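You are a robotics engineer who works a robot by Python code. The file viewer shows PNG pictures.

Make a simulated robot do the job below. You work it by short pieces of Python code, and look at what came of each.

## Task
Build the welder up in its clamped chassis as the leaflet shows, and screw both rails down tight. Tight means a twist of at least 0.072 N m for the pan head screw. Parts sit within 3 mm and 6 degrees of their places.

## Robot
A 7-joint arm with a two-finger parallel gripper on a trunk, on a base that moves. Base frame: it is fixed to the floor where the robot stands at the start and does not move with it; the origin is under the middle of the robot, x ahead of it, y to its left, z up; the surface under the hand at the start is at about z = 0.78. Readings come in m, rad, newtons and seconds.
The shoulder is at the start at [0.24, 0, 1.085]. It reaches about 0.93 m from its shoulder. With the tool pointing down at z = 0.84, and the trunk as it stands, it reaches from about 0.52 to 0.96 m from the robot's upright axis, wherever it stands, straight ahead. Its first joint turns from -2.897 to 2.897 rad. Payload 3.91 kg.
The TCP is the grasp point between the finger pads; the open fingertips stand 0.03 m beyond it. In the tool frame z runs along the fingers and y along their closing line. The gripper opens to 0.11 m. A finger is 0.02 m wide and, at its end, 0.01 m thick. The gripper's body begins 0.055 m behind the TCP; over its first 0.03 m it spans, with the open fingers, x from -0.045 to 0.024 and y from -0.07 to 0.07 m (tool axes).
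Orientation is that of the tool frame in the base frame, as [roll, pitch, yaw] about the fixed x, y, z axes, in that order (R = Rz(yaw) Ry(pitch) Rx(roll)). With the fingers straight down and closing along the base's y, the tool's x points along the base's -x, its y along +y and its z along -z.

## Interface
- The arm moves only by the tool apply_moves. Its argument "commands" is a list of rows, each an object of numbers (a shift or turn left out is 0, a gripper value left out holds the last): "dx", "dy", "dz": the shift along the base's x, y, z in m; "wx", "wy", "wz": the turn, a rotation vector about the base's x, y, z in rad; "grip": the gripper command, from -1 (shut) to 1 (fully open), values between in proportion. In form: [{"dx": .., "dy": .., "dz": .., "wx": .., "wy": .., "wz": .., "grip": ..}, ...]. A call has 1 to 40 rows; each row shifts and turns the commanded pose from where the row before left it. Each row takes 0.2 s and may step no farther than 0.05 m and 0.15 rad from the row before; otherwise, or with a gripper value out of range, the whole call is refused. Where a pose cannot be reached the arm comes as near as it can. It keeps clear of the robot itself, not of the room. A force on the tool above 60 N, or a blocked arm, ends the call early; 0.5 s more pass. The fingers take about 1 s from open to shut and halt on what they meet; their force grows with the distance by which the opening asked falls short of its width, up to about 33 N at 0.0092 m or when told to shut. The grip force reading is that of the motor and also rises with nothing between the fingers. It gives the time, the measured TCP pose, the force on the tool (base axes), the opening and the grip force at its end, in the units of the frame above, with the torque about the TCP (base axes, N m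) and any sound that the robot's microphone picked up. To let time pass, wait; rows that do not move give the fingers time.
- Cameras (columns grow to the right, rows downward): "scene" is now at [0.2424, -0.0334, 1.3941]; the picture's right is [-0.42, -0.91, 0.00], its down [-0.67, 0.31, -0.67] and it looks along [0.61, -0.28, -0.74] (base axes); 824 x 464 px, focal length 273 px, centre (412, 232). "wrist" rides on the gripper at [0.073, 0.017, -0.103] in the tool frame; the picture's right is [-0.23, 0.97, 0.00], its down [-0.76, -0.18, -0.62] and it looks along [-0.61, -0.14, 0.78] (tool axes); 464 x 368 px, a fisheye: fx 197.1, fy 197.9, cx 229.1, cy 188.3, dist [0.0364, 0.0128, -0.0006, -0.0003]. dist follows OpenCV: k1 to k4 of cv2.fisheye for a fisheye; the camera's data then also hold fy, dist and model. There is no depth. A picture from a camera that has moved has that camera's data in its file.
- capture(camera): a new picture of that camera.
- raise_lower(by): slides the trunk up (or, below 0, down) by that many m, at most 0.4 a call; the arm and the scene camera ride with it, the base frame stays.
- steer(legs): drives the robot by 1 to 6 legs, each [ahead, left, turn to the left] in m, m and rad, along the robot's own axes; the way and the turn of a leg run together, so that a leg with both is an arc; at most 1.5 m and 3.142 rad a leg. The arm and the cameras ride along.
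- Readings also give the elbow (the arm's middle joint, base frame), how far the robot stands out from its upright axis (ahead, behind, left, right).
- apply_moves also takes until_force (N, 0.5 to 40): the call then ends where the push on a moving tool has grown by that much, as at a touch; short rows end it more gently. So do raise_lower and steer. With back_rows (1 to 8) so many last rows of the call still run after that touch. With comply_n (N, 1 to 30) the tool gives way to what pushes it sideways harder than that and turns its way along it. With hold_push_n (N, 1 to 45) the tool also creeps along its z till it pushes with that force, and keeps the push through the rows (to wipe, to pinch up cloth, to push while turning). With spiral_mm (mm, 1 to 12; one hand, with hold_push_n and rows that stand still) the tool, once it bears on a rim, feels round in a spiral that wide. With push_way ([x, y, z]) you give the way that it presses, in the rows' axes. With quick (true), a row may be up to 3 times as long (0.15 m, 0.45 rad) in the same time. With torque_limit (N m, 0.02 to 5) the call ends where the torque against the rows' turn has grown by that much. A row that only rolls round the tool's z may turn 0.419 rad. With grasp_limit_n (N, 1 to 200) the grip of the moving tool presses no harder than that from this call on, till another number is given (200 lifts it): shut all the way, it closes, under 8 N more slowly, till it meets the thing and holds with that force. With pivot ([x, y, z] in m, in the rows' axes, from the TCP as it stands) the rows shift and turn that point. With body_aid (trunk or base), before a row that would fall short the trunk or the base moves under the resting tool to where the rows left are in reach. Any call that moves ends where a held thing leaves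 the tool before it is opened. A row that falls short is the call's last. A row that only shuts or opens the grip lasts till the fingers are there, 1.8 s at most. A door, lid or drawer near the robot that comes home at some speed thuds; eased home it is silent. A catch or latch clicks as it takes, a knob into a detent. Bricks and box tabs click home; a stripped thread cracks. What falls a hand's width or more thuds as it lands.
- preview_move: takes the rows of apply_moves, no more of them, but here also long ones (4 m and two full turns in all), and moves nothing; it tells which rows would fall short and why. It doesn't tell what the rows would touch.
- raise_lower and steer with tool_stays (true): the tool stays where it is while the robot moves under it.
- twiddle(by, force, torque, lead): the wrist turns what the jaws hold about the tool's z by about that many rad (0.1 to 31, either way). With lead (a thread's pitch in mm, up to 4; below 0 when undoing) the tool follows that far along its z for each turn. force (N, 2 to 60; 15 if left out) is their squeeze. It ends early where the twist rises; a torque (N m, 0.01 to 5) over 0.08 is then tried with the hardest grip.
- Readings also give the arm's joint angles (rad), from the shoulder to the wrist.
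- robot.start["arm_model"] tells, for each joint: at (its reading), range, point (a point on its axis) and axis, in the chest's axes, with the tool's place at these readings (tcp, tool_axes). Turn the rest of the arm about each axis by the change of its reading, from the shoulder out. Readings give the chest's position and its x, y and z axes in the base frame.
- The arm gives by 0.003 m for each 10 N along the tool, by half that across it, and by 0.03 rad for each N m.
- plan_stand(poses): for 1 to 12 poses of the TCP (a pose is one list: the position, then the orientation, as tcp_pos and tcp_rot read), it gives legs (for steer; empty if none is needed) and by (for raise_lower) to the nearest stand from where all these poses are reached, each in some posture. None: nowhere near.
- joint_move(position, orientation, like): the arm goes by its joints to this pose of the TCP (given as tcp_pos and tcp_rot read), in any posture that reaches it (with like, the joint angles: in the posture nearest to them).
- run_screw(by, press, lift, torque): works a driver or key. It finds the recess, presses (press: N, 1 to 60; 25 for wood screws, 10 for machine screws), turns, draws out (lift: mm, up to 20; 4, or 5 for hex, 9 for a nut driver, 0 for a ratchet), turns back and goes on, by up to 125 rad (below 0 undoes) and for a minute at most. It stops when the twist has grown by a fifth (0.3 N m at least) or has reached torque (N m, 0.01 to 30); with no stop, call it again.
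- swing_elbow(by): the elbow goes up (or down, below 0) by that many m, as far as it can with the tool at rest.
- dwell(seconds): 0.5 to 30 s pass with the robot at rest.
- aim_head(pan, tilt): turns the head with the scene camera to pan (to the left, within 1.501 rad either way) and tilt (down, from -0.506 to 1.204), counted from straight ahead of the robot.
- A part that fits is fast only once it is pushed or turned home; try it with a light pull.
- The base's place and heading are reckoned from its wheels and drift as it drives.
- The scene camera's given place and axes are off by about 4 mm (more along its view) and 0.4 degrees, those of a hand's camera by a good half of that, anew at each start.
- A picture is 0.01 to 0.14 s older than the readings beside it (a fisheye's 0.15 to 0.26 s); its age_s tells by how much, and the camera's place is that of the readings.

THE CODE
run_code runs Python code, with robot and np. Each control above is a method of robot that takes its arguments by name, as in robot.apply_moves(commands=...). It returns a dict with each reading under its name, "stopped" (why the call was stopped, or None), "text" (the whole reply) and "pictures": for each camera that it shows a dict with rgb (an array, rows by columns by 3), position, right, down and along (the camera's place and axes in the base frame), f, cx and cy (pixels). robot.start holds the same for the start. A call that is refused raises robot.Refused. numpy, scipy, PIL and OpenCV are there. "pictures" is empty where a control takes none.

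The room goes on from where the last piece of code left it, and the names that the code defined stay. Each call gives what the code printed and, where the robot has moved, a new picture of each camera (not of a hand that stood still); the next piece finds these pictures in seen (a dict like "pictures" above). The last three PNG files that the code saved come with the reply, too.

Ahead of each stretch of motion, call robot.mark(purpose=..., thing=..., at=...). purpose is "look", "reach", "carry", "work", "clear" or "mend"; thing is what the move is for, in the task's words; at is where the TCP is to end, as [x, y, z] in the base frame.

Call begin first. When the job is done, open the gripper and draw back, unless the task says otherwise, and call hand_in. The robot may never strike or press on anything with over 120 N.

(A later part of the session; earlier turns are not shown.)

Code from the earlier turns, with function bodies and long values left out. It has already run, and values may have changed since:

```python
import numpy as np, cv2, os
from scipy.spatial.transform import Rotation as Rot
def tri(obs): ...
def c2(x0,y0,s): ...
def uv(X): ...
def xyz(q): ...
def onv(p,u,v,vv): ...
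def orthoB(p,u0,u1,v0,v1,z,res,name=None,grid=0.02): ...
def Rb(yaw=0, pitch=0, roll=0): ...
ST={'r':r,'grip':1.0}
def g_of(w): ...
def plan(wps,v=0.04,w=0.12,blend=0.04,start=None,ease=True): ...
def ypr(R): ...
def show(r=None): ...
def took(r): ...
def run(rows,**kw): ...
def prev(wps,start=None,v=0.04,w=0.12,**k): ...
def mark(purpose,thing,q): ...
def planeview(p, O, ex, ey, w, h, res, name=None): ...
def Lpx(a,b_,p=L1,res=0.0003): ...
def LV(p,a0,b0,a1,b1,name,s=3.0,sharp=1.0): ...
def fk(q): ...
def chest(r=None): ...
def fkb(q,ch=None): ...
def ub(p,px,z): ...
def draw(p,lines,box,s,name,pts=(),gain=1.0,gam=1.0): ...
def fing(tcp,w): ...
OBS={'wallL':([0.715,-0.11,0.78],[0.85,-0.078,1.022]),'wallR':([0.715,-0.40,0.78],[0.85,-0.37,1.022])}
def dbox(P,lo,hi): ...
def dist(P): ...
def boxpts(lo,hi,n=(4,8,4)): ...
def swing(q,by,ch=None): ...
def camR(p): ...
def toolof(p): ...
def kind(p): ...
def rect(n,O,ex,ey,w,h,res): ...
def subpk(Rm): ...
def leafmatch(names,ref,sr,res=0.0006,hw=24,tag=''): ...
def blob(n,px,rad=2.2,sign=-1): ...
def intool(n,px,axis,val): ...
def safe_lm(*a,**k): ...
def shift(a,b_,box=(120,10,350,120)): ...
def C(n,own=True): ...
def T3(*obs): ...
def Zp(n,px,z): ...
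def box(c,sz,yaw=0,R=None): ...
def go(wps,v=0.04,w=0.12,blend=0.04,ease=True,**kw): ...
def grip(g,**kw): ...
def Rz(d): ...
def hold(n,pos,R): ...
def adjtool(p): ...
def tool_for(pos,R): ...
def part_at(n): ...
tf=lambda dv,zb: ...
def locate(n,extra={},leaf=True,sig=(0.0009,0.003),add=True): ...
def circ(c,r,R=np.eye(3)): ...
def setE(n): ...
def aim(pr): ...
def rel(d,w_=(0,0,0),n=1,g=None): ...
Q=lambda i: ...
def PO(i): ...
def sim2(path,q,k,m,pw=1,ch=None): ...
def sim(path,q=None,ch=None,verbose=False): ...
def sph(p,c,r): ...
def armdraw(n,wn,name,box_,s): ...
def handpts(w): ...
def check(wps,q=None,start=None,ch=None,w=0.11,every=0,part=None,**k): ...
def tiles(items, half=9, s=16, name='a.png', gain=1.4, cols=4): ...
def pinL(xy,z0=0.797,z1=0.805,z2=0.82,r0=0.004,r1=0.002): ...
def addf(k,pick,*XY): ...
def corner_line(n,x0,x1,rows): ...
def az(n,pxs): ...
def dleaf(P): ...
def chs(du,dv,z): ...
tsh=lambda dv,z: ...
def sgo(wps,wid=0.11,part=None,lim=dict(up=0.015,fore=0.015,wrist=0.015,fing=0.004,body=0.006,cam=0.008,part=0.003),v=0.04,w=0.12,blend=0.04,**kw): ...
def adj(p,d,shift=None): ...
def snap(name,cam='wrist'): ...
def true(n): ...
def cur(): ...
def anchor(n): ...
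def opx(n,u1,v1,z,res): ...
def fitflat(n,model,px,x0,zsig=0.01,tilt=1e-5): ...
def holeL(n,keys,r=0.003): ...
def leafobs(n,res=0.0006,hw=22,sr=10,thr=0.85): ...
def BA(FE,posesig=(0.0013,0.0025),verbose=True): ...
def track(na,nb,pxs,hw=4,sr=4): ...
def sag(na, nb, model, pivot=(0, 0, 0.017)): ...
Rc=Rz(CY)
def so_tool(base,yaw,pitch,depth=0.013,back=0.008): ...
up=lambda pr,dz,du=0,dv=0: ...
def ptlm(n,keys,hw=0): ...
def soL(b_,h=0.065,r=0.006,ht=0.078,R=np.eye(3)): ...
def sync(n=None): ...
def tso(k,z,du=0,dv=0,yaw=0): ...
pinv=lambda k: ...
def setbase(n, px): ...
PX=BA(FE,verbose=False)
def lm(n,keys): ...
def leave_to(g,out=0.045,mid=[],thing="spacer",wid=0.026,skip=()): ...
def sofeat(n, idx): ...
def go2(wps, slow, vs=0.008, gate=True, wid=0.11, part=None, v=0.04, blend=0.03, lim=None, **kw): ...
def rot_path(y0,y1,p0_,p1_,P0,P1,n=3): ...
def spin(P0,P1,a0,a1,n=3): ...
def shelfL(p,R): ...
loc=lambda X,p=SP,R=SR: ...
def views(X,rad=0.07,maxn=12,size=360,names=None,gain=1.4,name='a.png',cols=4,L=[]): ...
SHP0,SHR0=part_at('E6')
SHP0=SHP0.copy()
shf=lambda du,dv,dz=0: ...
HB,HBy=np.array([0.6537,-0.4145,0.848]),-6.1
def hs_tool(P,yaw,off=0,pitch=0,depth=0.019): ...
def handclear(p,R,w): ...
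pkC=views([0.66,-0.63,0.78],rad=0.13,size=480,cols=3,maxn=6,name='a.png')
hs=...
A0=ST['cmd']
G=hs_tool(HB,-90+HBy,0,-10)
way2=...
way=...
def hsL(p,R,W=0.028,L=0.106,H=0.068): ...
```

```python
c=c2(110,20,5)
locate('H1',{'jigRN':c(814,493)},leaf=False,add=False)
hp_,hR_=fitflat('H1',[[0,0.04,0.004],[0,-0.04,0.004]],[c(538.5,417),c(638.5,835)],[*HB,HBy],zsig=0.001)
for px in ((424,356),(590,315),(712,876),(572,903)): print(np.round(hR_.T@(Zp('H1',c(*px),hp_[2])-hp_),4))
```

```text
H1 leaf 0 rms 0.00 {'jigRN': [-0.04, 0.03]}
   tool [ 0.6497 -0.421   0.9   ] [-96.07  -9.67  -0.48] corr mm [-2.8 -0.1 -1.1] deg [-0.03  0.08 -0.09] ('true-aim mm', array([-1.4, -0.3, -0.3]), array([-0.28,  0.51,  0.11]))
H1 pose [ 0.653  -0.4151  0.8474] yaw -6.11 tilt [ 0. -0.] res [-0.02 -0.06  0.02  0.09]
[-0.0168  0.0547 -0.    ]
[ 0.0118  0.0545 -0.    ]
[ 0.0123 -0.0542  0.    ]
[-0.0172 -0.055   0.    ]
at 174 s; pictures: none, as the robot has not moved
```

```python
def hsL(p,R,H=0.069):
    return box(p+R@[-0.0025,0,-H/2],[0.029,0.11,H],R=R)+[([p+R@[0,s_*0.04,0],p+R@[0,s_*0.04,0.009]],(0,255,0)) for s_ in (1,-1)]
HSP=boxpts([-0.017,-0.055,-0.069],[0.016,0.055,0.0],(3,8,6))
HB,HBy=hp_,-6.11
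G=hs_tool(HB+hR_@[-0.0025,0,0],-90+HBy,0,-10); anchor('H1')
sgo([up(G,0.022),G],wid=0.052,v=0.01,blend=0.004)
sync('H2'); locate('H2',lm('H2',['jigRN']),leaf=False,add=False)
draw(C('H2'),hsL(HB,Rz(HBy)),(110,20,398,236),5,'a.png',pts=[PX[k] for k in PX if k.startswith(('jig','bolt','tab'))])
```

```text
rows 6 min {'up': 0.21, 'fore': 0.053, 'wrist': 0.048, 'fing': 0.023, 'body': 0.013, 'cam': 0.015} maxerr 0.0000 qend [ 1.9   1.7  -1.94  2.21 -1.51  1.13 -1.21] el [ 0.319 -0.527  1.198]
t 175.2 tcp [ 0.6492 -0.4213  0.8601] ypr [-96.47 -10.2    0.32] F [ 0.1  0.4 -0.3] T [ 0.04  0.01 -0.02] w 0.0515 ff 0.0 stop None
   q [1.902, 1.705, -1.939, 2.208, -1.506, 1.124, -1.215] elbow [ 0.3202 -0.5291  1.2003] trunk [-0.677, 0.005]
   >> joints allow a turn about the tool's z of: [4.189, -1.745]
   >> stops so far: 1
   reading - aim mm [-0.7 -1.3  0.4] deg [ 0.16 -0.34 -0.42]
H2 leaf 0 rms 0.00 {'jigRN': [0.04, -0.02]}
   tool [ 0.6507 -0.4202  0.8598] [-96.42 -10.2    0.37] corr mm [-1.2  0.3 -1.2] deg [ 0.02 -0.08 -0.05] ('true-aim mm', array([ 0.7, -0.2,  0.1]), array([ 0.15, -0.38, -0.38]))
at 175 s; pictures: scene, wrist, a.png
```

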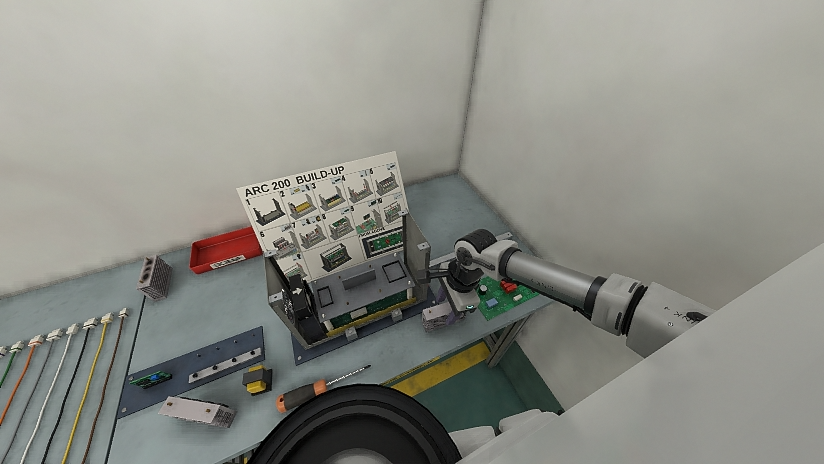

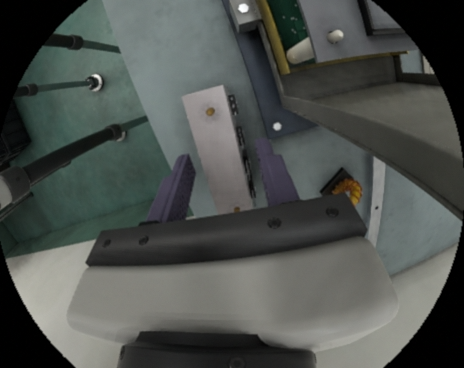

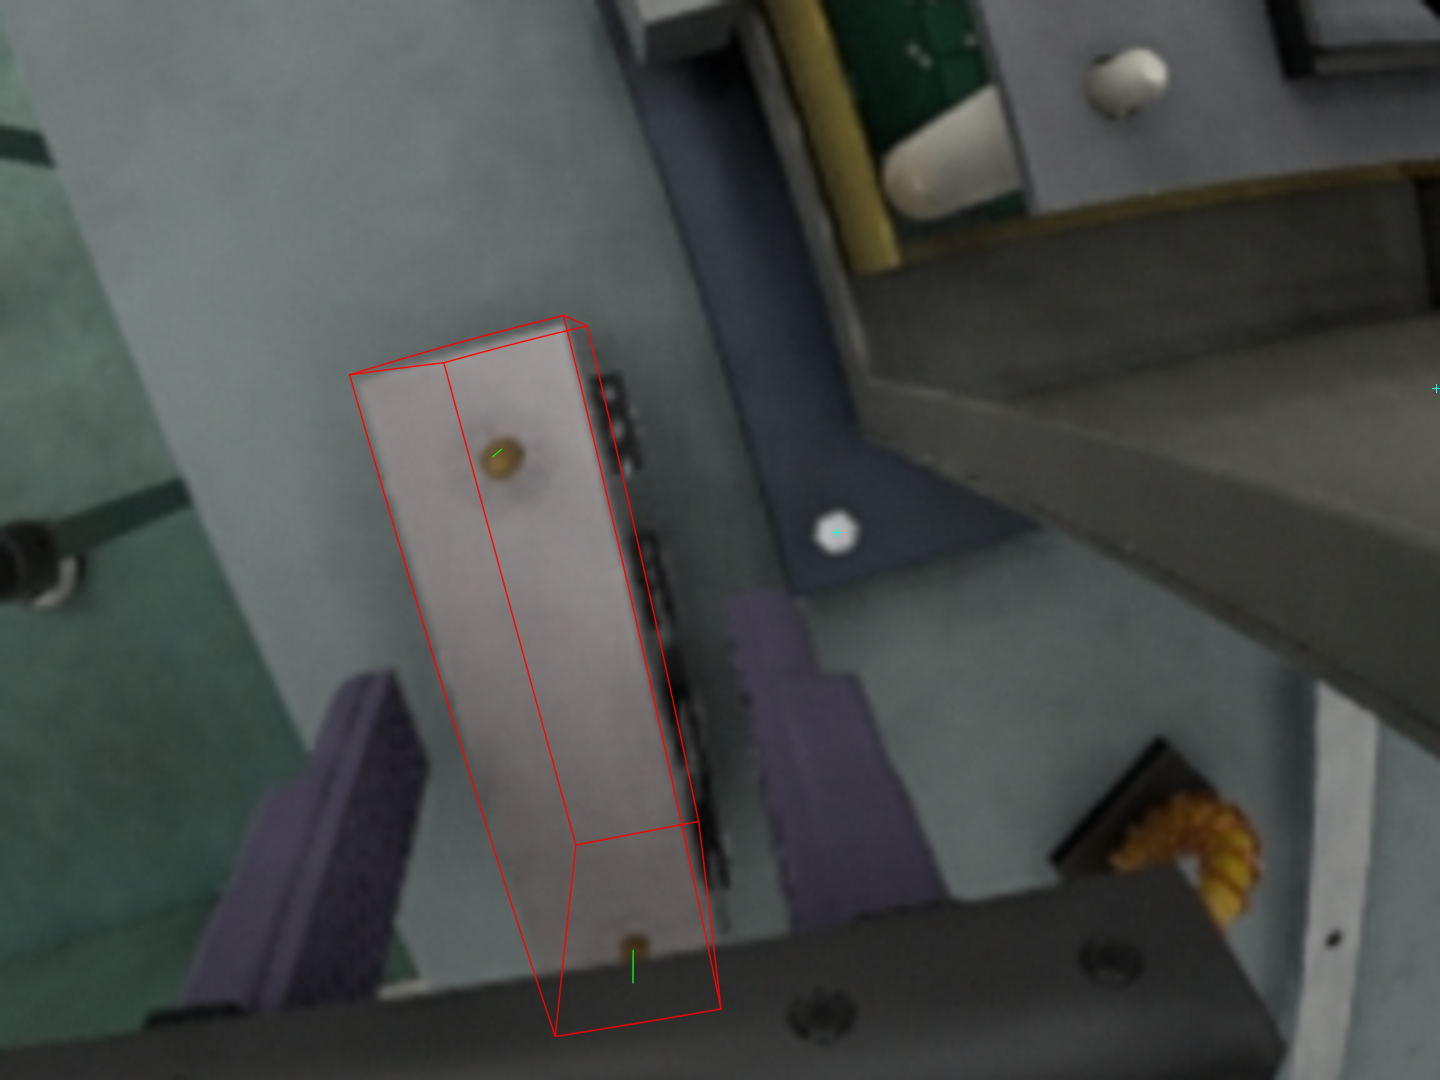

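```python
anchor('H2')
grip(-1)
sync('H3'); locate('H3',lm('H3',['jigRN']),leaf=False,add=False)
draw(C('H3'),hsL(HB,Rz(HBy)),(150,60,310,220),7,'a.png',pts=[PX[k] for k in PX if k.startswith(('jig','bolt','tab'))],gain=1.3)
```

```text
t 176.4 tcp [ 0.6495 -0.4214  0.8603] ypr [-96.47 -10.2    0.26] F [ 0.1 -0.2 -1. ] T [-0.02  0.06 -0.03] w 0.0287 ff 32.9 stop None
   q [1.901, 1.705, -1.937, 2.206, -1.504, 1.124, -1.215] elbow [ 0.3202 -0.5291  1.2003] trunk [-0.677, 0.005]
   >> mean force: [-0.16, 0.06, -0.14]
   >> joints allow a turn about the tool's z of: [4.189, -1.745]
   >> stops so far: 1
H3 leaf 0 rms 0.00 {'jigRN': [-0.03, 0.01]}
   tool [ 0.65   -0.4204  0.8599] [-96.48 -10.16   0.2 ] corr mm [-2.5  0.2 -1.2] deg [ 0.    0.04 -0.08] ('true-aim mm', array([-0.7, -0.3,  0.1]), array([-0.02,  0.17, -0.03]))
at 176 s; pictures: scene, wrist, a.png
```

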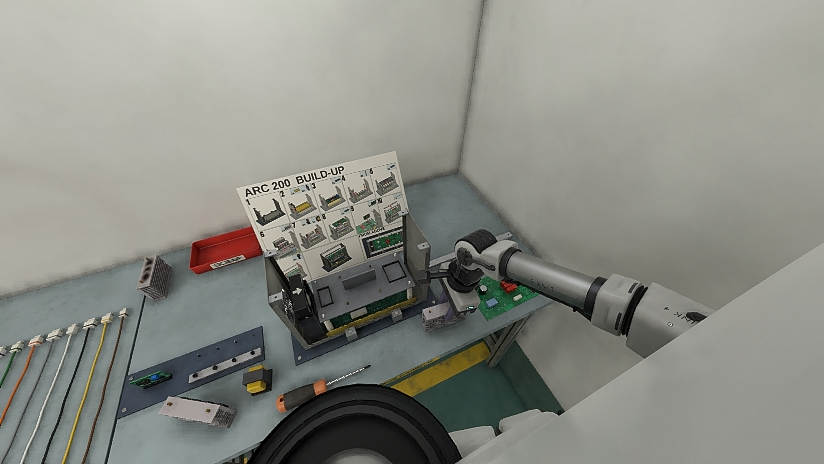

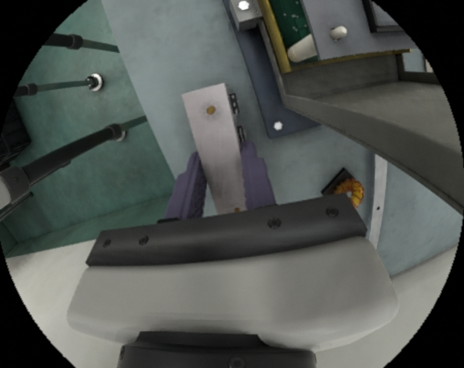

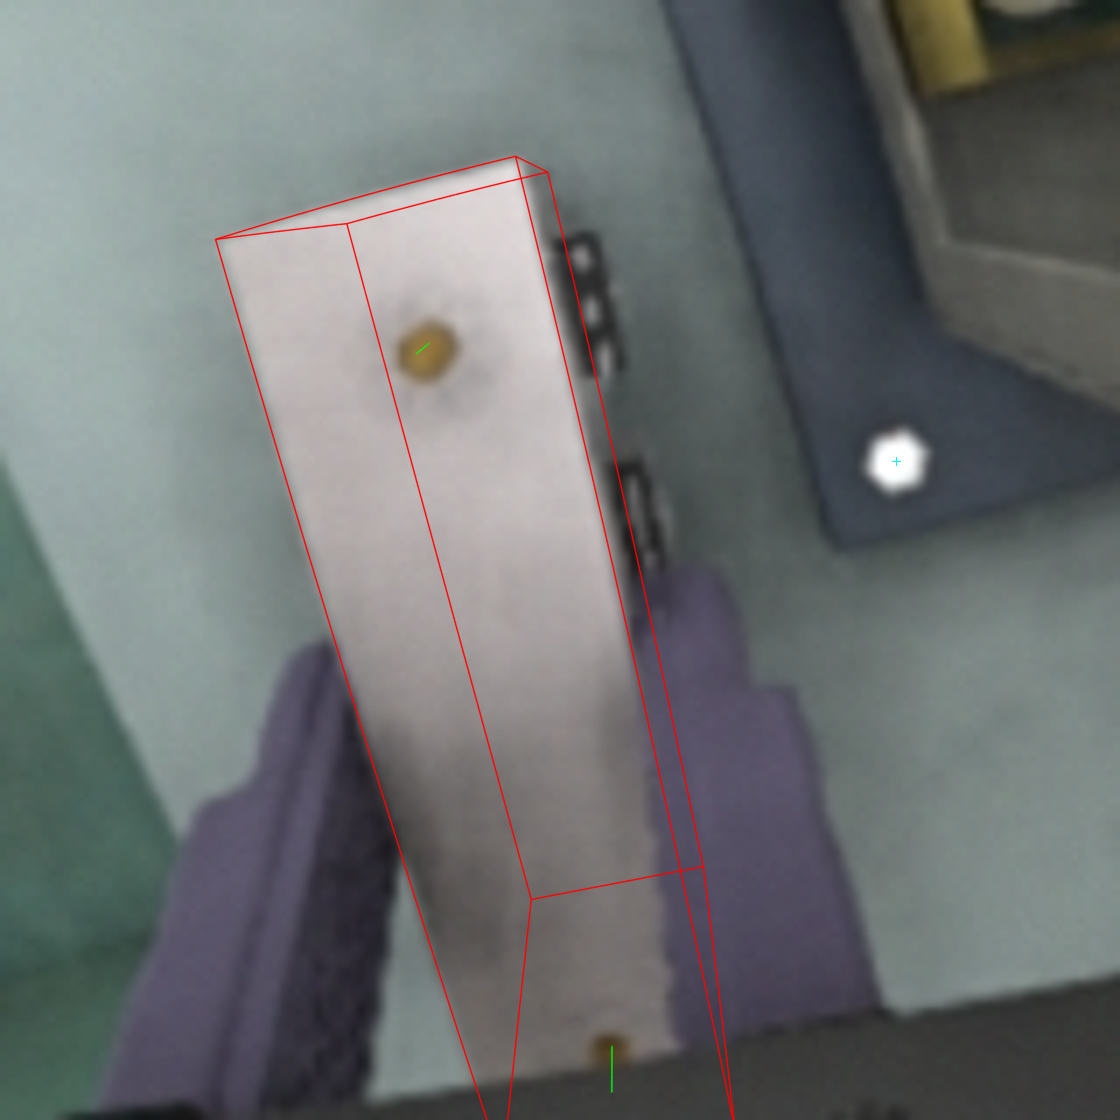

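```python
c=c2(150,60,7)
hp_,hR_=fitflat('H3',[[0,0.04,0.004],[0,-0.04,0.0],[-0.017,0.055,0],[0.012,0.055,0]],[c(427,351),c(609,1049),c(221,241),c(516,160)],[*HB,HBy],zsig=0.001)
hold('H3',hp_,hR_)
def square_hold():
    # the held part's x axis lies along the closing line
    hp,hR=ST['held']; x=hR[:,0]; y=np.array([0,np.sign(x[1]),0]); ax=np.cross(x,y); Q=Rot.from_rotvec(ax).as_matrix()
    print('squared by deg',np.round(np.degrees(ax),2)); ST['held']=(hp,Q@hR)
square_hold(); anchor('H3'); A0=ST['cmd']; print(ST['held'][0])
ths=lambda side,z,du=0,dv=0:tool_for(shf(side*0.0394+du,0.0075+dv)*[1,1,0]+[0,0,z],Rc@Rz(0 if side>0 else 180))
mark("carry","heat sink",ths(1,0.951)[0])
way=[up(A0,0.03,-0.002),tool_for([0.622,-0.415,0.94],Rz(-5)),tool_for([0.62,-0.30,1.01],Rz(-3)),tool_for([0.70,-0.245,1.03],Rz(-1)),ths(1,1.025),ths(1,0.995)]
go2(way,[ths(1,0.972)],vs=0.008,wid=0.029,part=HSP,blend=0.025,v=0.035)
sync('H4'); locate('H4',{},add=False); pp,pR=part_at('H4'); print(pp,ypr(pR),shf(0.0394,0.0075))
SHPINS=[shf(a_*0.0394,b_) for a_ in (1,-1) for b_ in (0.0476,-0.0326)]
draw(C('H4'),hsL(pp,pR)+shelfL(shf(0,0),Rc),(110,0,370,220),5,'a.png',gain=1.3)
```

```text
H3 pose [ 0.6528 -0.4154  0.8472] yaw -6.46 tilt [-0. -0.] res [-0.16  0.02  0.04 -0.15 -0.31  0.03  0.41  0.06]
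squared by deg [-0.2   0.    0.01]
[0.003  0.0022 0.0135]
rows 17 min {'up': 0.212, 'fore': 0.061, 'wrist': 0.056, 'fing': 0.032, 'body': 0.014, 'cam': 0.016, 'part': 0.01} maxerr 0.0000 qend [ 1.3   1.76 -1.62  2.06 -1.3   1.32 -0.82] el [ 0.534 -0.506  1.228]
t 180.6 tcp [ 0.819  -0.2474  0.9843] ypr [-90.   -10.14  -0.21] F [-0.2 -0.2 -3.9] T [-0.02  0.02 -0.01] w 0.0287 ff 33.1 stop None
   q [1.288, 1.812, -1.651, 2.049, -1.253, 1.274, -0.853] elbow [ 0.5371 -0.502   1.2456] trunk [-0.677, 0.005]
   >> joints allow a turn about the tool's z of: [2.094, -2.094]
   >> stops so far: 1
   reading - aim mm [ 1.9  0.1 -0.4]
H4 leaf 44 rms 0.08 {}
   tool [ 0.8185 -0.2476  0.9865] [-90.11 -10.15   0.  ] corr mm [-1.1 -0.2  0.8] deg [-0.01 -0.16 -0.08] ('true-aim mm', array([ 1.4, -0.1,  1.8]), array([-0.01, -0.  ,  0.34]))
[ 0.8207 -0.2423  0.9738] [ 179.891    -0.0029 -179.9931] [ 0.8194 -0.2422  0.8818]
at 181 s; pictures: scene, wrist, a.png
```

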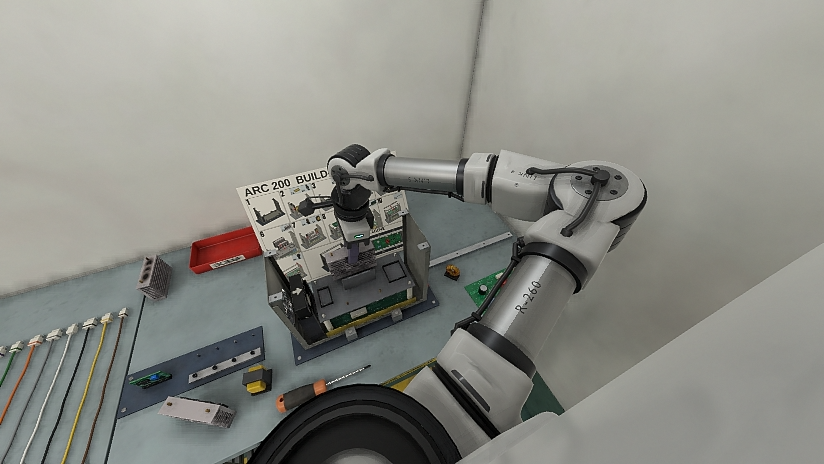

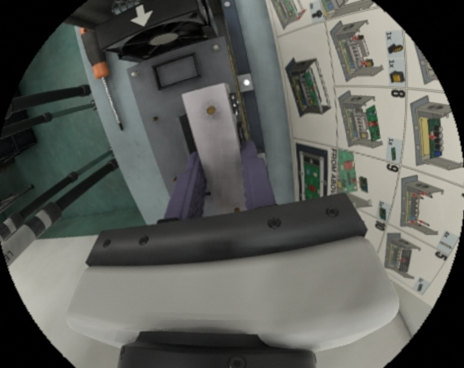

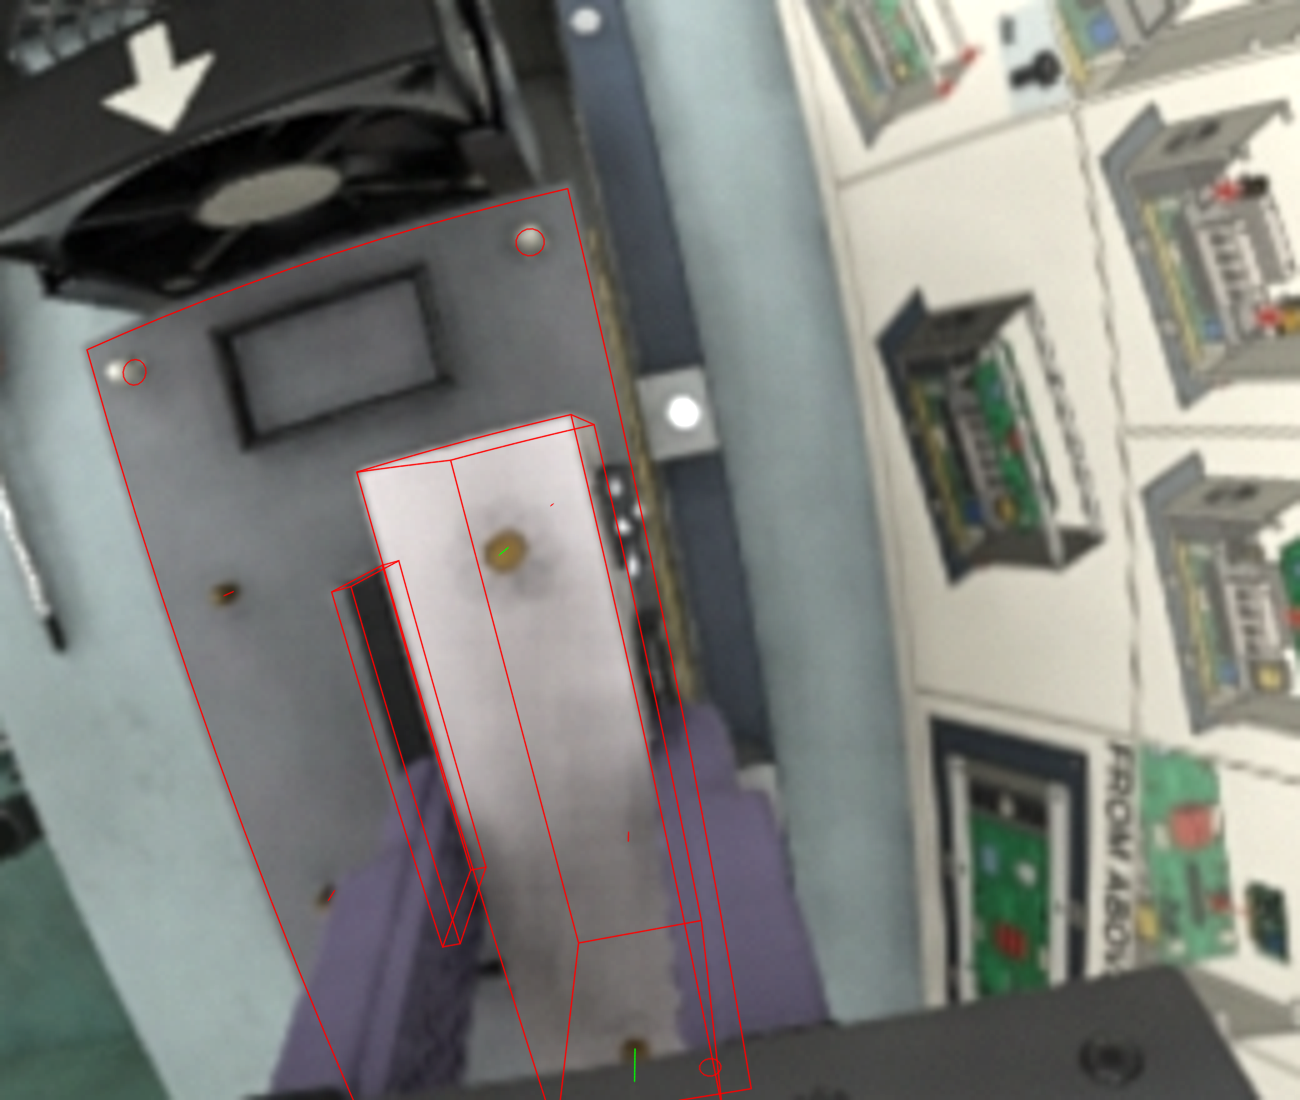

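```python
anchor('H4')
r=go([ths(1,0.965,du=-0.0002),ths(1,0.945,du=-0.0002)],v=0.003,blend=0.0005,ease=False,until_force=6); ST['cmd']=None
sync('H5'); locate('H5',{},add=False); pp,pR=part_at('H5'); print(pp,ypr(pR),shf(0.0394,0.0075))
draw(C('H5'),hsL(pp,pR)+shelfL(shf(0,0),Rc),(110,0,370,220),5,'a.png',gain=1.3)
```

```text
t 182.9 tcp [ 0.8167 -0.2463  0.9643] ypr [-90.4  -10.37   0.09] F [ 0.1  0.8 -2.2] T [-0.13 -0.02  0.03] w 0.0287 ff 33.1 stop stopped in row 9: the force on the tool changed by as much as was asked; the commanded pose now lies on the row's line, as far along as the tool got
   q [1.286, 1.789, -1.688, 2.061, -1.293, 1.243, -0.836] elbow [ 0.5342 -0.5012  1.2379] trunk [-0.677, 0.005]
   >> joints allow a turn about the tool's z of: [4.014, -2.094]
   >> stops so far: 1
   >> stopped in row 9: the force on the tool changed by as much as was asked; the commanded pose now lies on the row's line, as far along as the tool got
H5 leaf 35 rms 0.08 {}
   tool [ 0.817  -0.2466  0.966 ] [-90.63 -10.25   0.18] corr mm [-1.5 -0.5  0.2] deg [ 0.01 -0.12 -0.18] 
[ 0.8194 -0.2413  0.9533] [179.3383  -0.1805 179.9083] [ 0.8194 -0.2422  0.8818]
at 183 s; pictures: scene, wrist, a.png
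```

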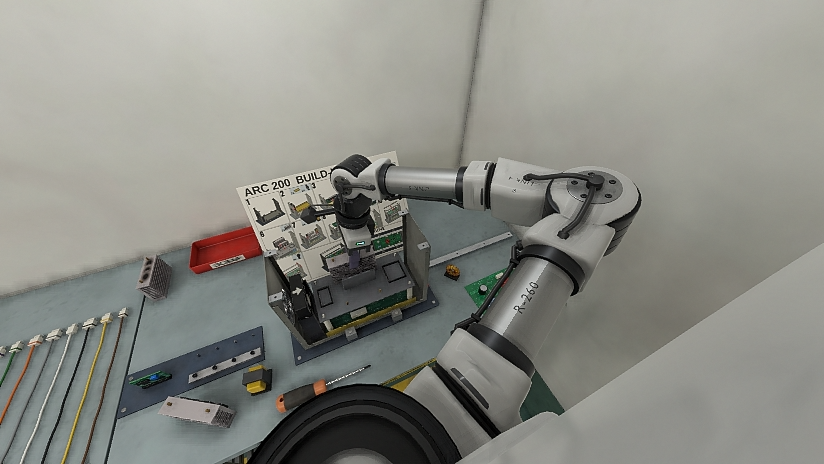

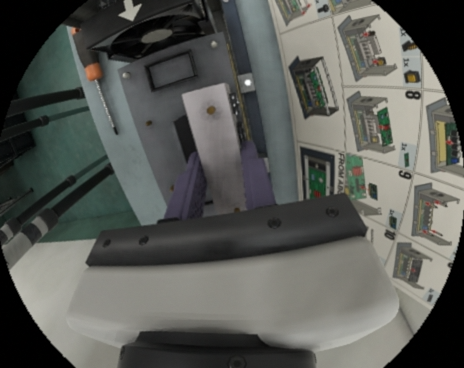

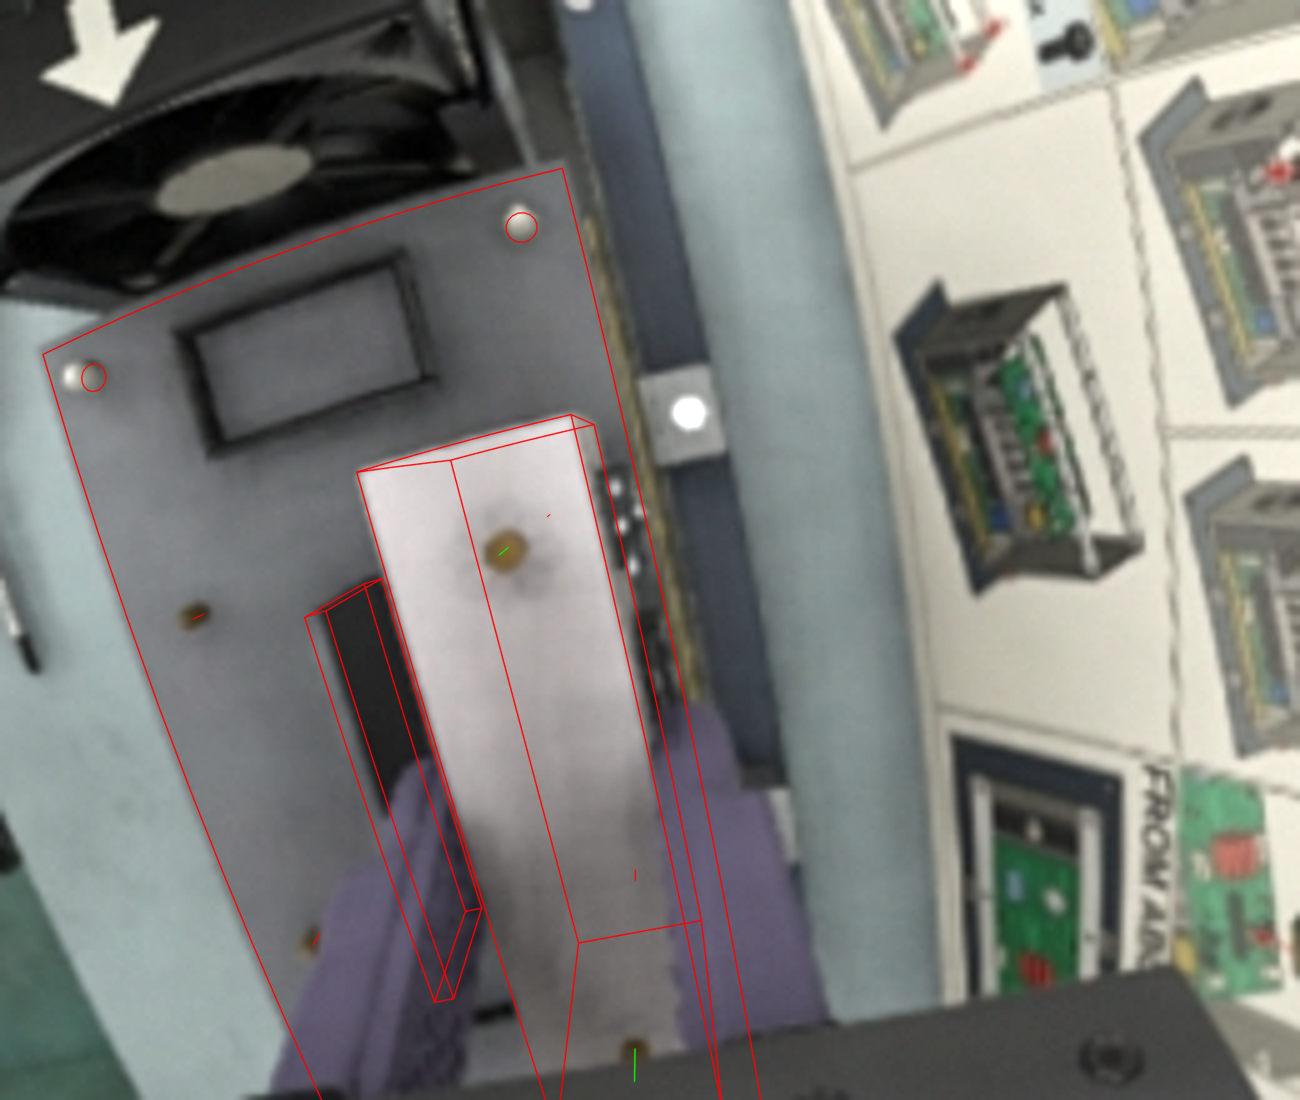

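```python
mark("work","heat sink",true('H5')[0])
r=run(rel([0,0,-0.006],n=5),until_force=9); ST['cmd']=None
sync('H6'); locate('H6',{},add=False); pp,pR=part_at('H6'); print(pp,ypr(pR))
snap('S9','scene'); draw(C('S9'),[],(290,225,420,325),9,'a.png',gain=1.5)
```

```text
t 184.4 tcp [ 0.8167 -0.2481  0.9653] ypr [-90.46 -10.26   0.09] F [-0.2 -0.3 -1.6] T [ 0.02  0.03 -0.01] w 0.0287 ff 33.0 stop stopped in row 5: the force on the tool changed by as much as was asked; the commanded pose now lies on the row's line, as far along as the tool got
   q [1.286, 1.791, -1.688, 2.059, -1.295, 1.243, -0.838] elbow [ 0.5388 -0.5037  1.2352] trunk [-0.677, 0.005]
   >> joints allow a turn about the tool's z of: [4.014, -2.094]
   >> stops so far: 1
   >> stopped in row 5: the force on the tool changed by as much as was asked; the commanded pose now lies on the row's line, as far along as the tool got
H6 leaf 36 rms 0.08 {}
   tool [ 0.817  -0.2476  0.9662] [-90.58 -10.19   0.15] corr mm [-1.4 -0.2 -0.5] deg [ 0.01 -0.12 -0.13] 
[ 0.8193 -0.2423  0.9535] [179.3961  -0.1465 179.9735]
at 184 s; pictures: scene, wrist, a.png
```

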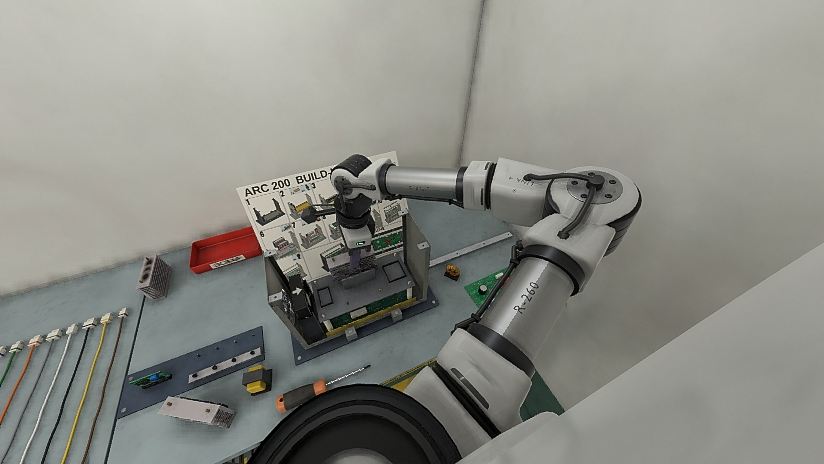

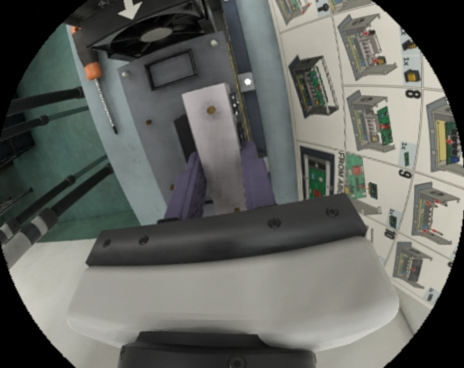

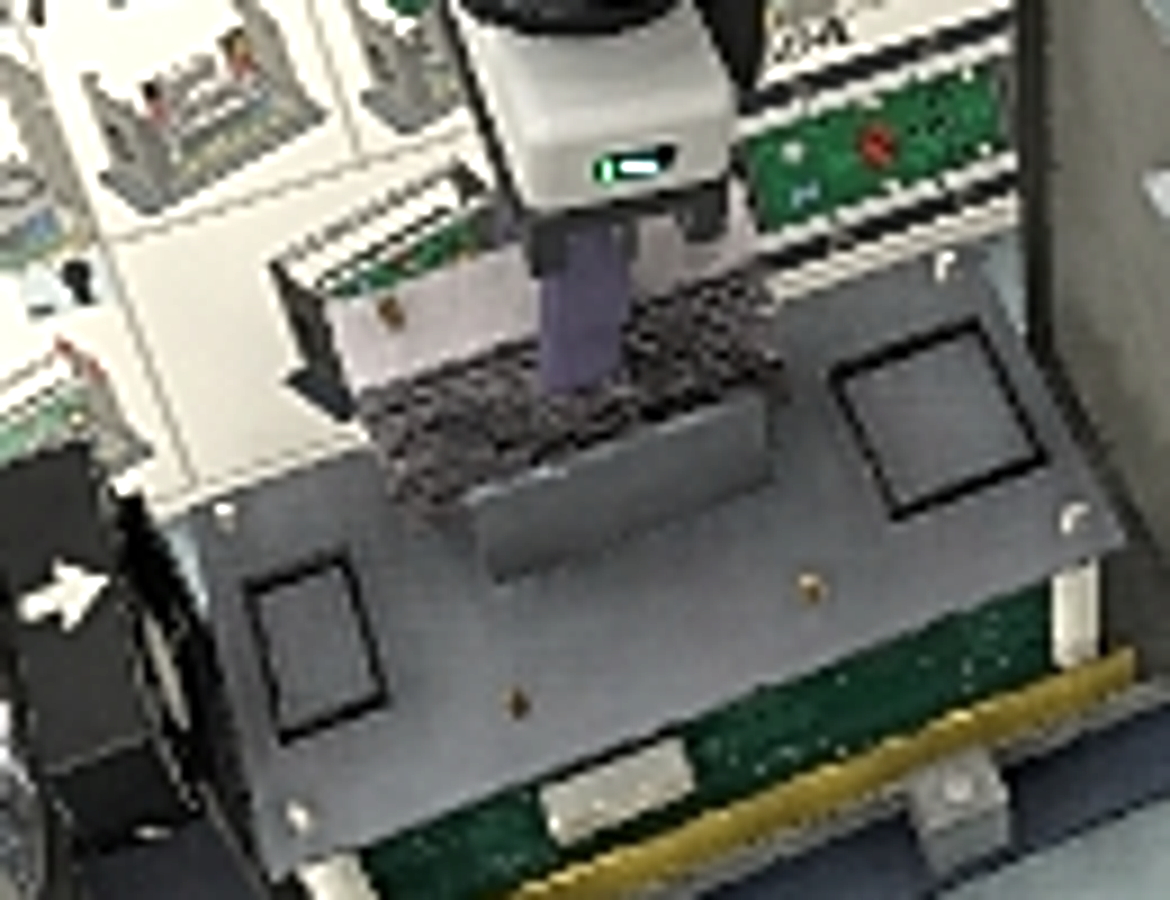

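```python
anchor('H6'); A0=ST['cmd']
HA,HAy=np.array([0.6747,0.136,0.8472]),-31
G=hs_tool(HA+Rz(HAy)@[-0.0025,0,0],-90+HAy,0,-5)
way=[up(A0,0.045),(np.array([0.72,-0.225,1.025]),Rb(-95,-8),g_of(0.052)),(np.array([0.615,-0.15,1.02]),Rb(-103,-6)),(np.array([0.625,0.04,0.985]),Rb(-115,-5)),up(G,0.065)]
OBS['hsF']=([0.802,-0.298,0.88],[0.836,-0.187,0.961])
ob=OBS.pop('hsF')
check(way+[up(G,0.04),G],w=0.052,blend=0.03,every=2)
mark("clear","heat sink",A0[0]+[0,0,0.045])
grip(g_of(0.044))
sync('H7'); locate('H7',{},add=False)
draw(C('H7'),hsL(shf(0.0394,0.0075,0.070),Rc),(150,60,310,220),7,'a.png',gain=1.3)
```

```text
0 [ 0.817  -0.2476  0.9822] [ 1.29  1.81 -1.66  2.06 -1.27  1.26 -0.84] el [ 0.534 -0.502  1.245] err 0.0000 {'fing': 0.02}
2 [ 0.7757 -0.238   1.0171] [ 1.38  1.87 -1.55  2.2  -1.21  1.29 -0.74] el [ 0.504 -0.506  1.267] err 0.0000 {}
4 [ 0.702  -0.2119  1.0241] [ 1.49  1.88 -1.46  2.44 -1.22  1.29 -0.51] el [ 0.468 -0.513  1.277] err 0.0000 {}
6 [ 0.637  -0.1657  1.021 ] [ 1.47  1.89 -1.37  2.57 -1.22  1.27 -0.18] el [ 0.473 -0.509  1.283] err 0.1007 {}
8 [ 0.6177 -0.0981  1.0104] [ 1.19  1.93 -1.4   2.57 -1.28  1.22  0.25] el [ 0.562 -0.471  1.296] err 0.1513 {}
10 [ 0.6219 -0.0196  0.996 ] [ 0.78  1.92 -1.51  2.57 -1.39  1.22  0.64] el [ 0.667 -0.384  1.289] err 0.0436 {}
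12 [0.6326 0.0548 0.9751] [ 0.48  1.86 -1.62  2.45 -1.49  1.26  0.86] el [ 0.725 -0.298  1.263] err 0.0001 {}
14 [0.6634 0.119  0.9339] [ 0.27  1.78 -1.75  2.23 -1.59  1.26  0.92] el [ 0.751 -0.233  1.229] err 0.0000 {}
16 [0.6712 0.135  0.8749] [ 0.2   1.69 -1.88  2.15 -1.71  1.2   0.96] el [ 0.759 -0.209  1.195] err 0.0000 {}
17 [0.6712 0.135  0.859 ] [ 0.19  1.67 -1.91  2.14 -1.75  1.18  0.96] el [ 0.76  -0.206  1.186] err 0.0000 {}
rows 18 min {'up': 0.132, 'fore': 0.064, 'wrist': 0.137, 'fing': 0.02, 'body': 0.041, 'cam': 0.084} maxerr 0.1655 qend [ 0.19  1.67 -1.91  2.14 -1.75  1.18  0.96] el [ 0.76  -0.206  1.186]
t 185.2 tcp [ 0.8169 -0.248   0.9654] ypr [-90.46 -10.26   0.09] F [0.4 0.1 0.1] T [-0.02 -0.03  0.02] w 0.0438 ff 0.0 stop None
   q [1.286, 1.791, -1.688, 2.059, -1.295, 1.243, -0.838] elbow [ 0.5388 -0.5037  1.2352] trunk [-0.677, 0.005]
   >> mean force: [-0.04, 0.03, -0.72]
   >> joints allow a turn about the tool's z of: [4.014, -2.094]
   >> stops so far: 1
H7 leaf 36 rms 0.08 {}
   tool [ 0.8176 -0.2476  0.9662] [-90.55 -10.18   0.17] corr mm [-1.1 -0.1 -0.9] deg [-0.   -0.13 -0.1 ] ('true-aim mm', array([0.5, 0. , 0. ]), array([-0.01, -0.02,  0.02]))
at 185 s; pictures: scene, wrist, a.png
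```

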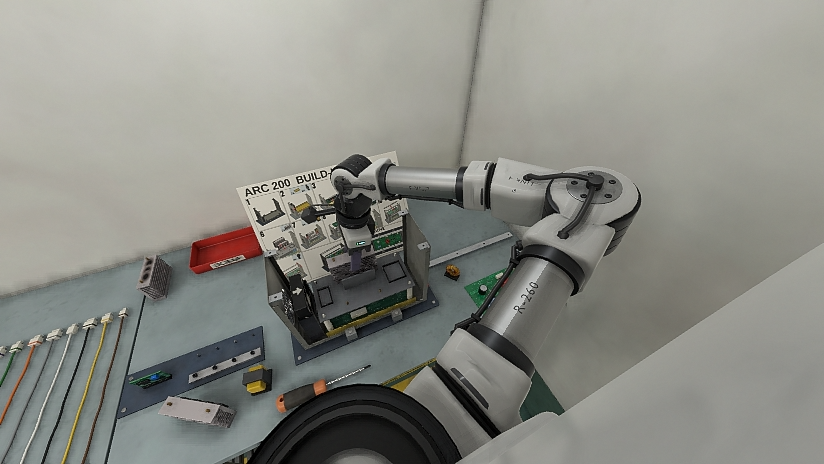

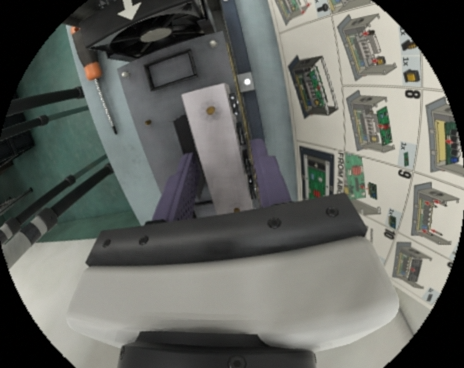

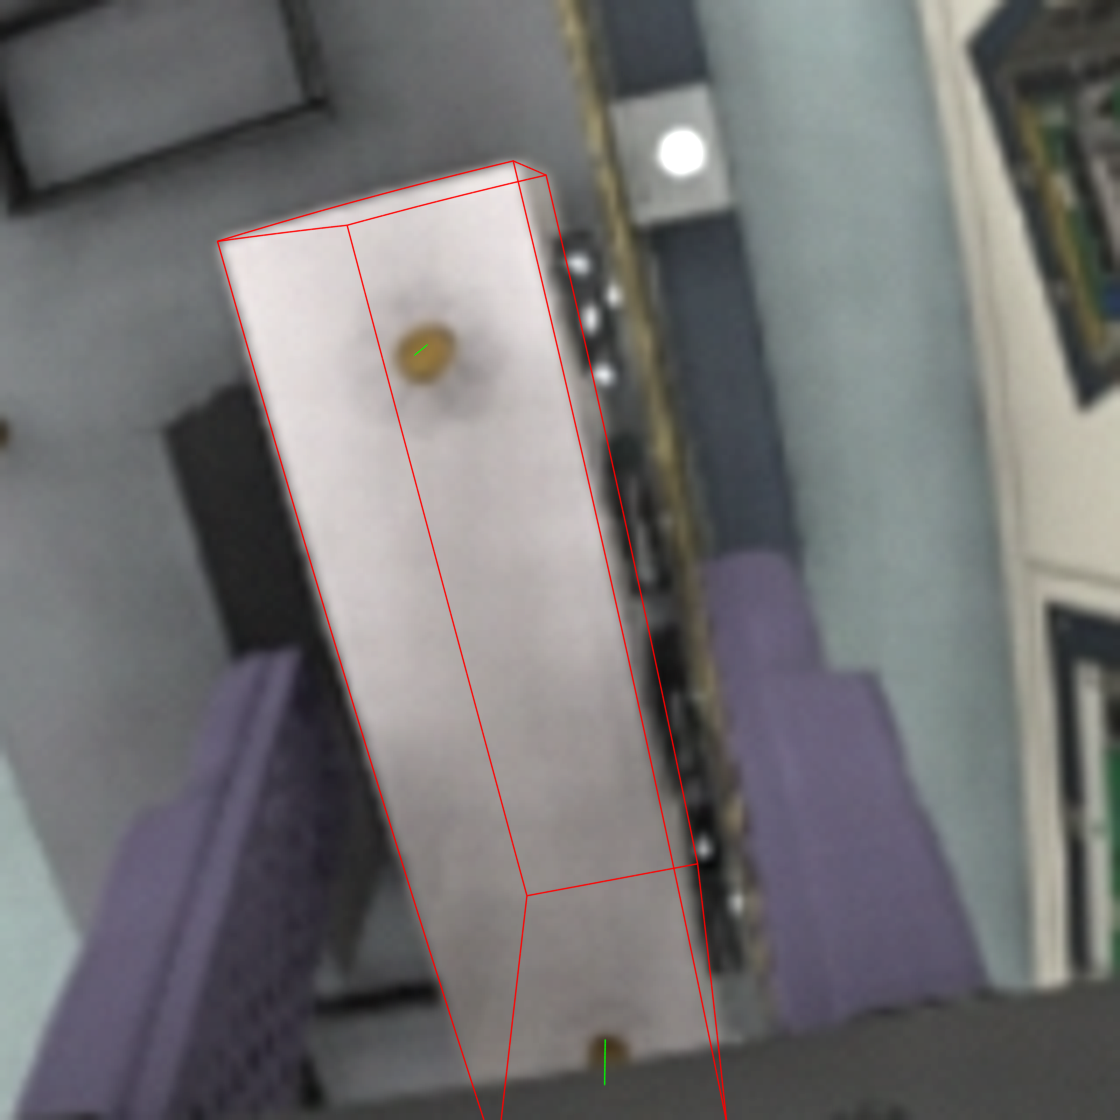

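```python
OBS['hsF']=ob
way=[up(A0,0.05),(np.array([0.785,-0.17,1.09]),Rb(-98,-8),g_of(0.052)),(np.array([0.72,-0.01,1.09]),Rb(-110,-6)),(np.array([0.68,0.11,1.0]),Rb(-119,-5)),up(G,0.07)]
mark("reach","heat sink",G[0])
go2(way,[up(G,0.04)],vs=0.01,wid=0.048,blend=0.035,lim=dict(fing=0.003))
sync('H8')
draw(C('H8'),hsL(HA,Rz(HAy)),(110,20,398,236),5,'a.png',pts=[PX[k] for k in PX if k.startswith(('jig','bolt','tab'))])
```

```text
rows 17 min {'up': 0.152, 'fore': 0.092, 'wrist': 0.137, 'fing': 0.005, 'body': 0.059, 'cam': 0.084} maxerr 0.0000 qend [ 0.21  1.71 -1.82  2.17 -1.66  1.23  0.94] el [ 0.757 -0.214  1.205]
t 189.4 tcp [0.67   0.1368 0.8981] ypr [-120.88   -5.21   -0.09] F [ 0.  -0.2 -0.1] T [-0.    0.01  0.01] w 0.0515 ff 0.0 stop None
   q [0.211, 1.724, -1.819, 2.164, -1.658, 1.223, 0.942] elbow [ 0.7561 -0.2105  1.2079] trunk [-0.677, 0.005]
   >> joints allow a turn about the tool's z of: [2.094, -3.84]
   >> stops so far: 1
   reading - aim mm [-1.2  1.7 -0.9]
at 189 s; pictures: scene, wrist, a.png
```

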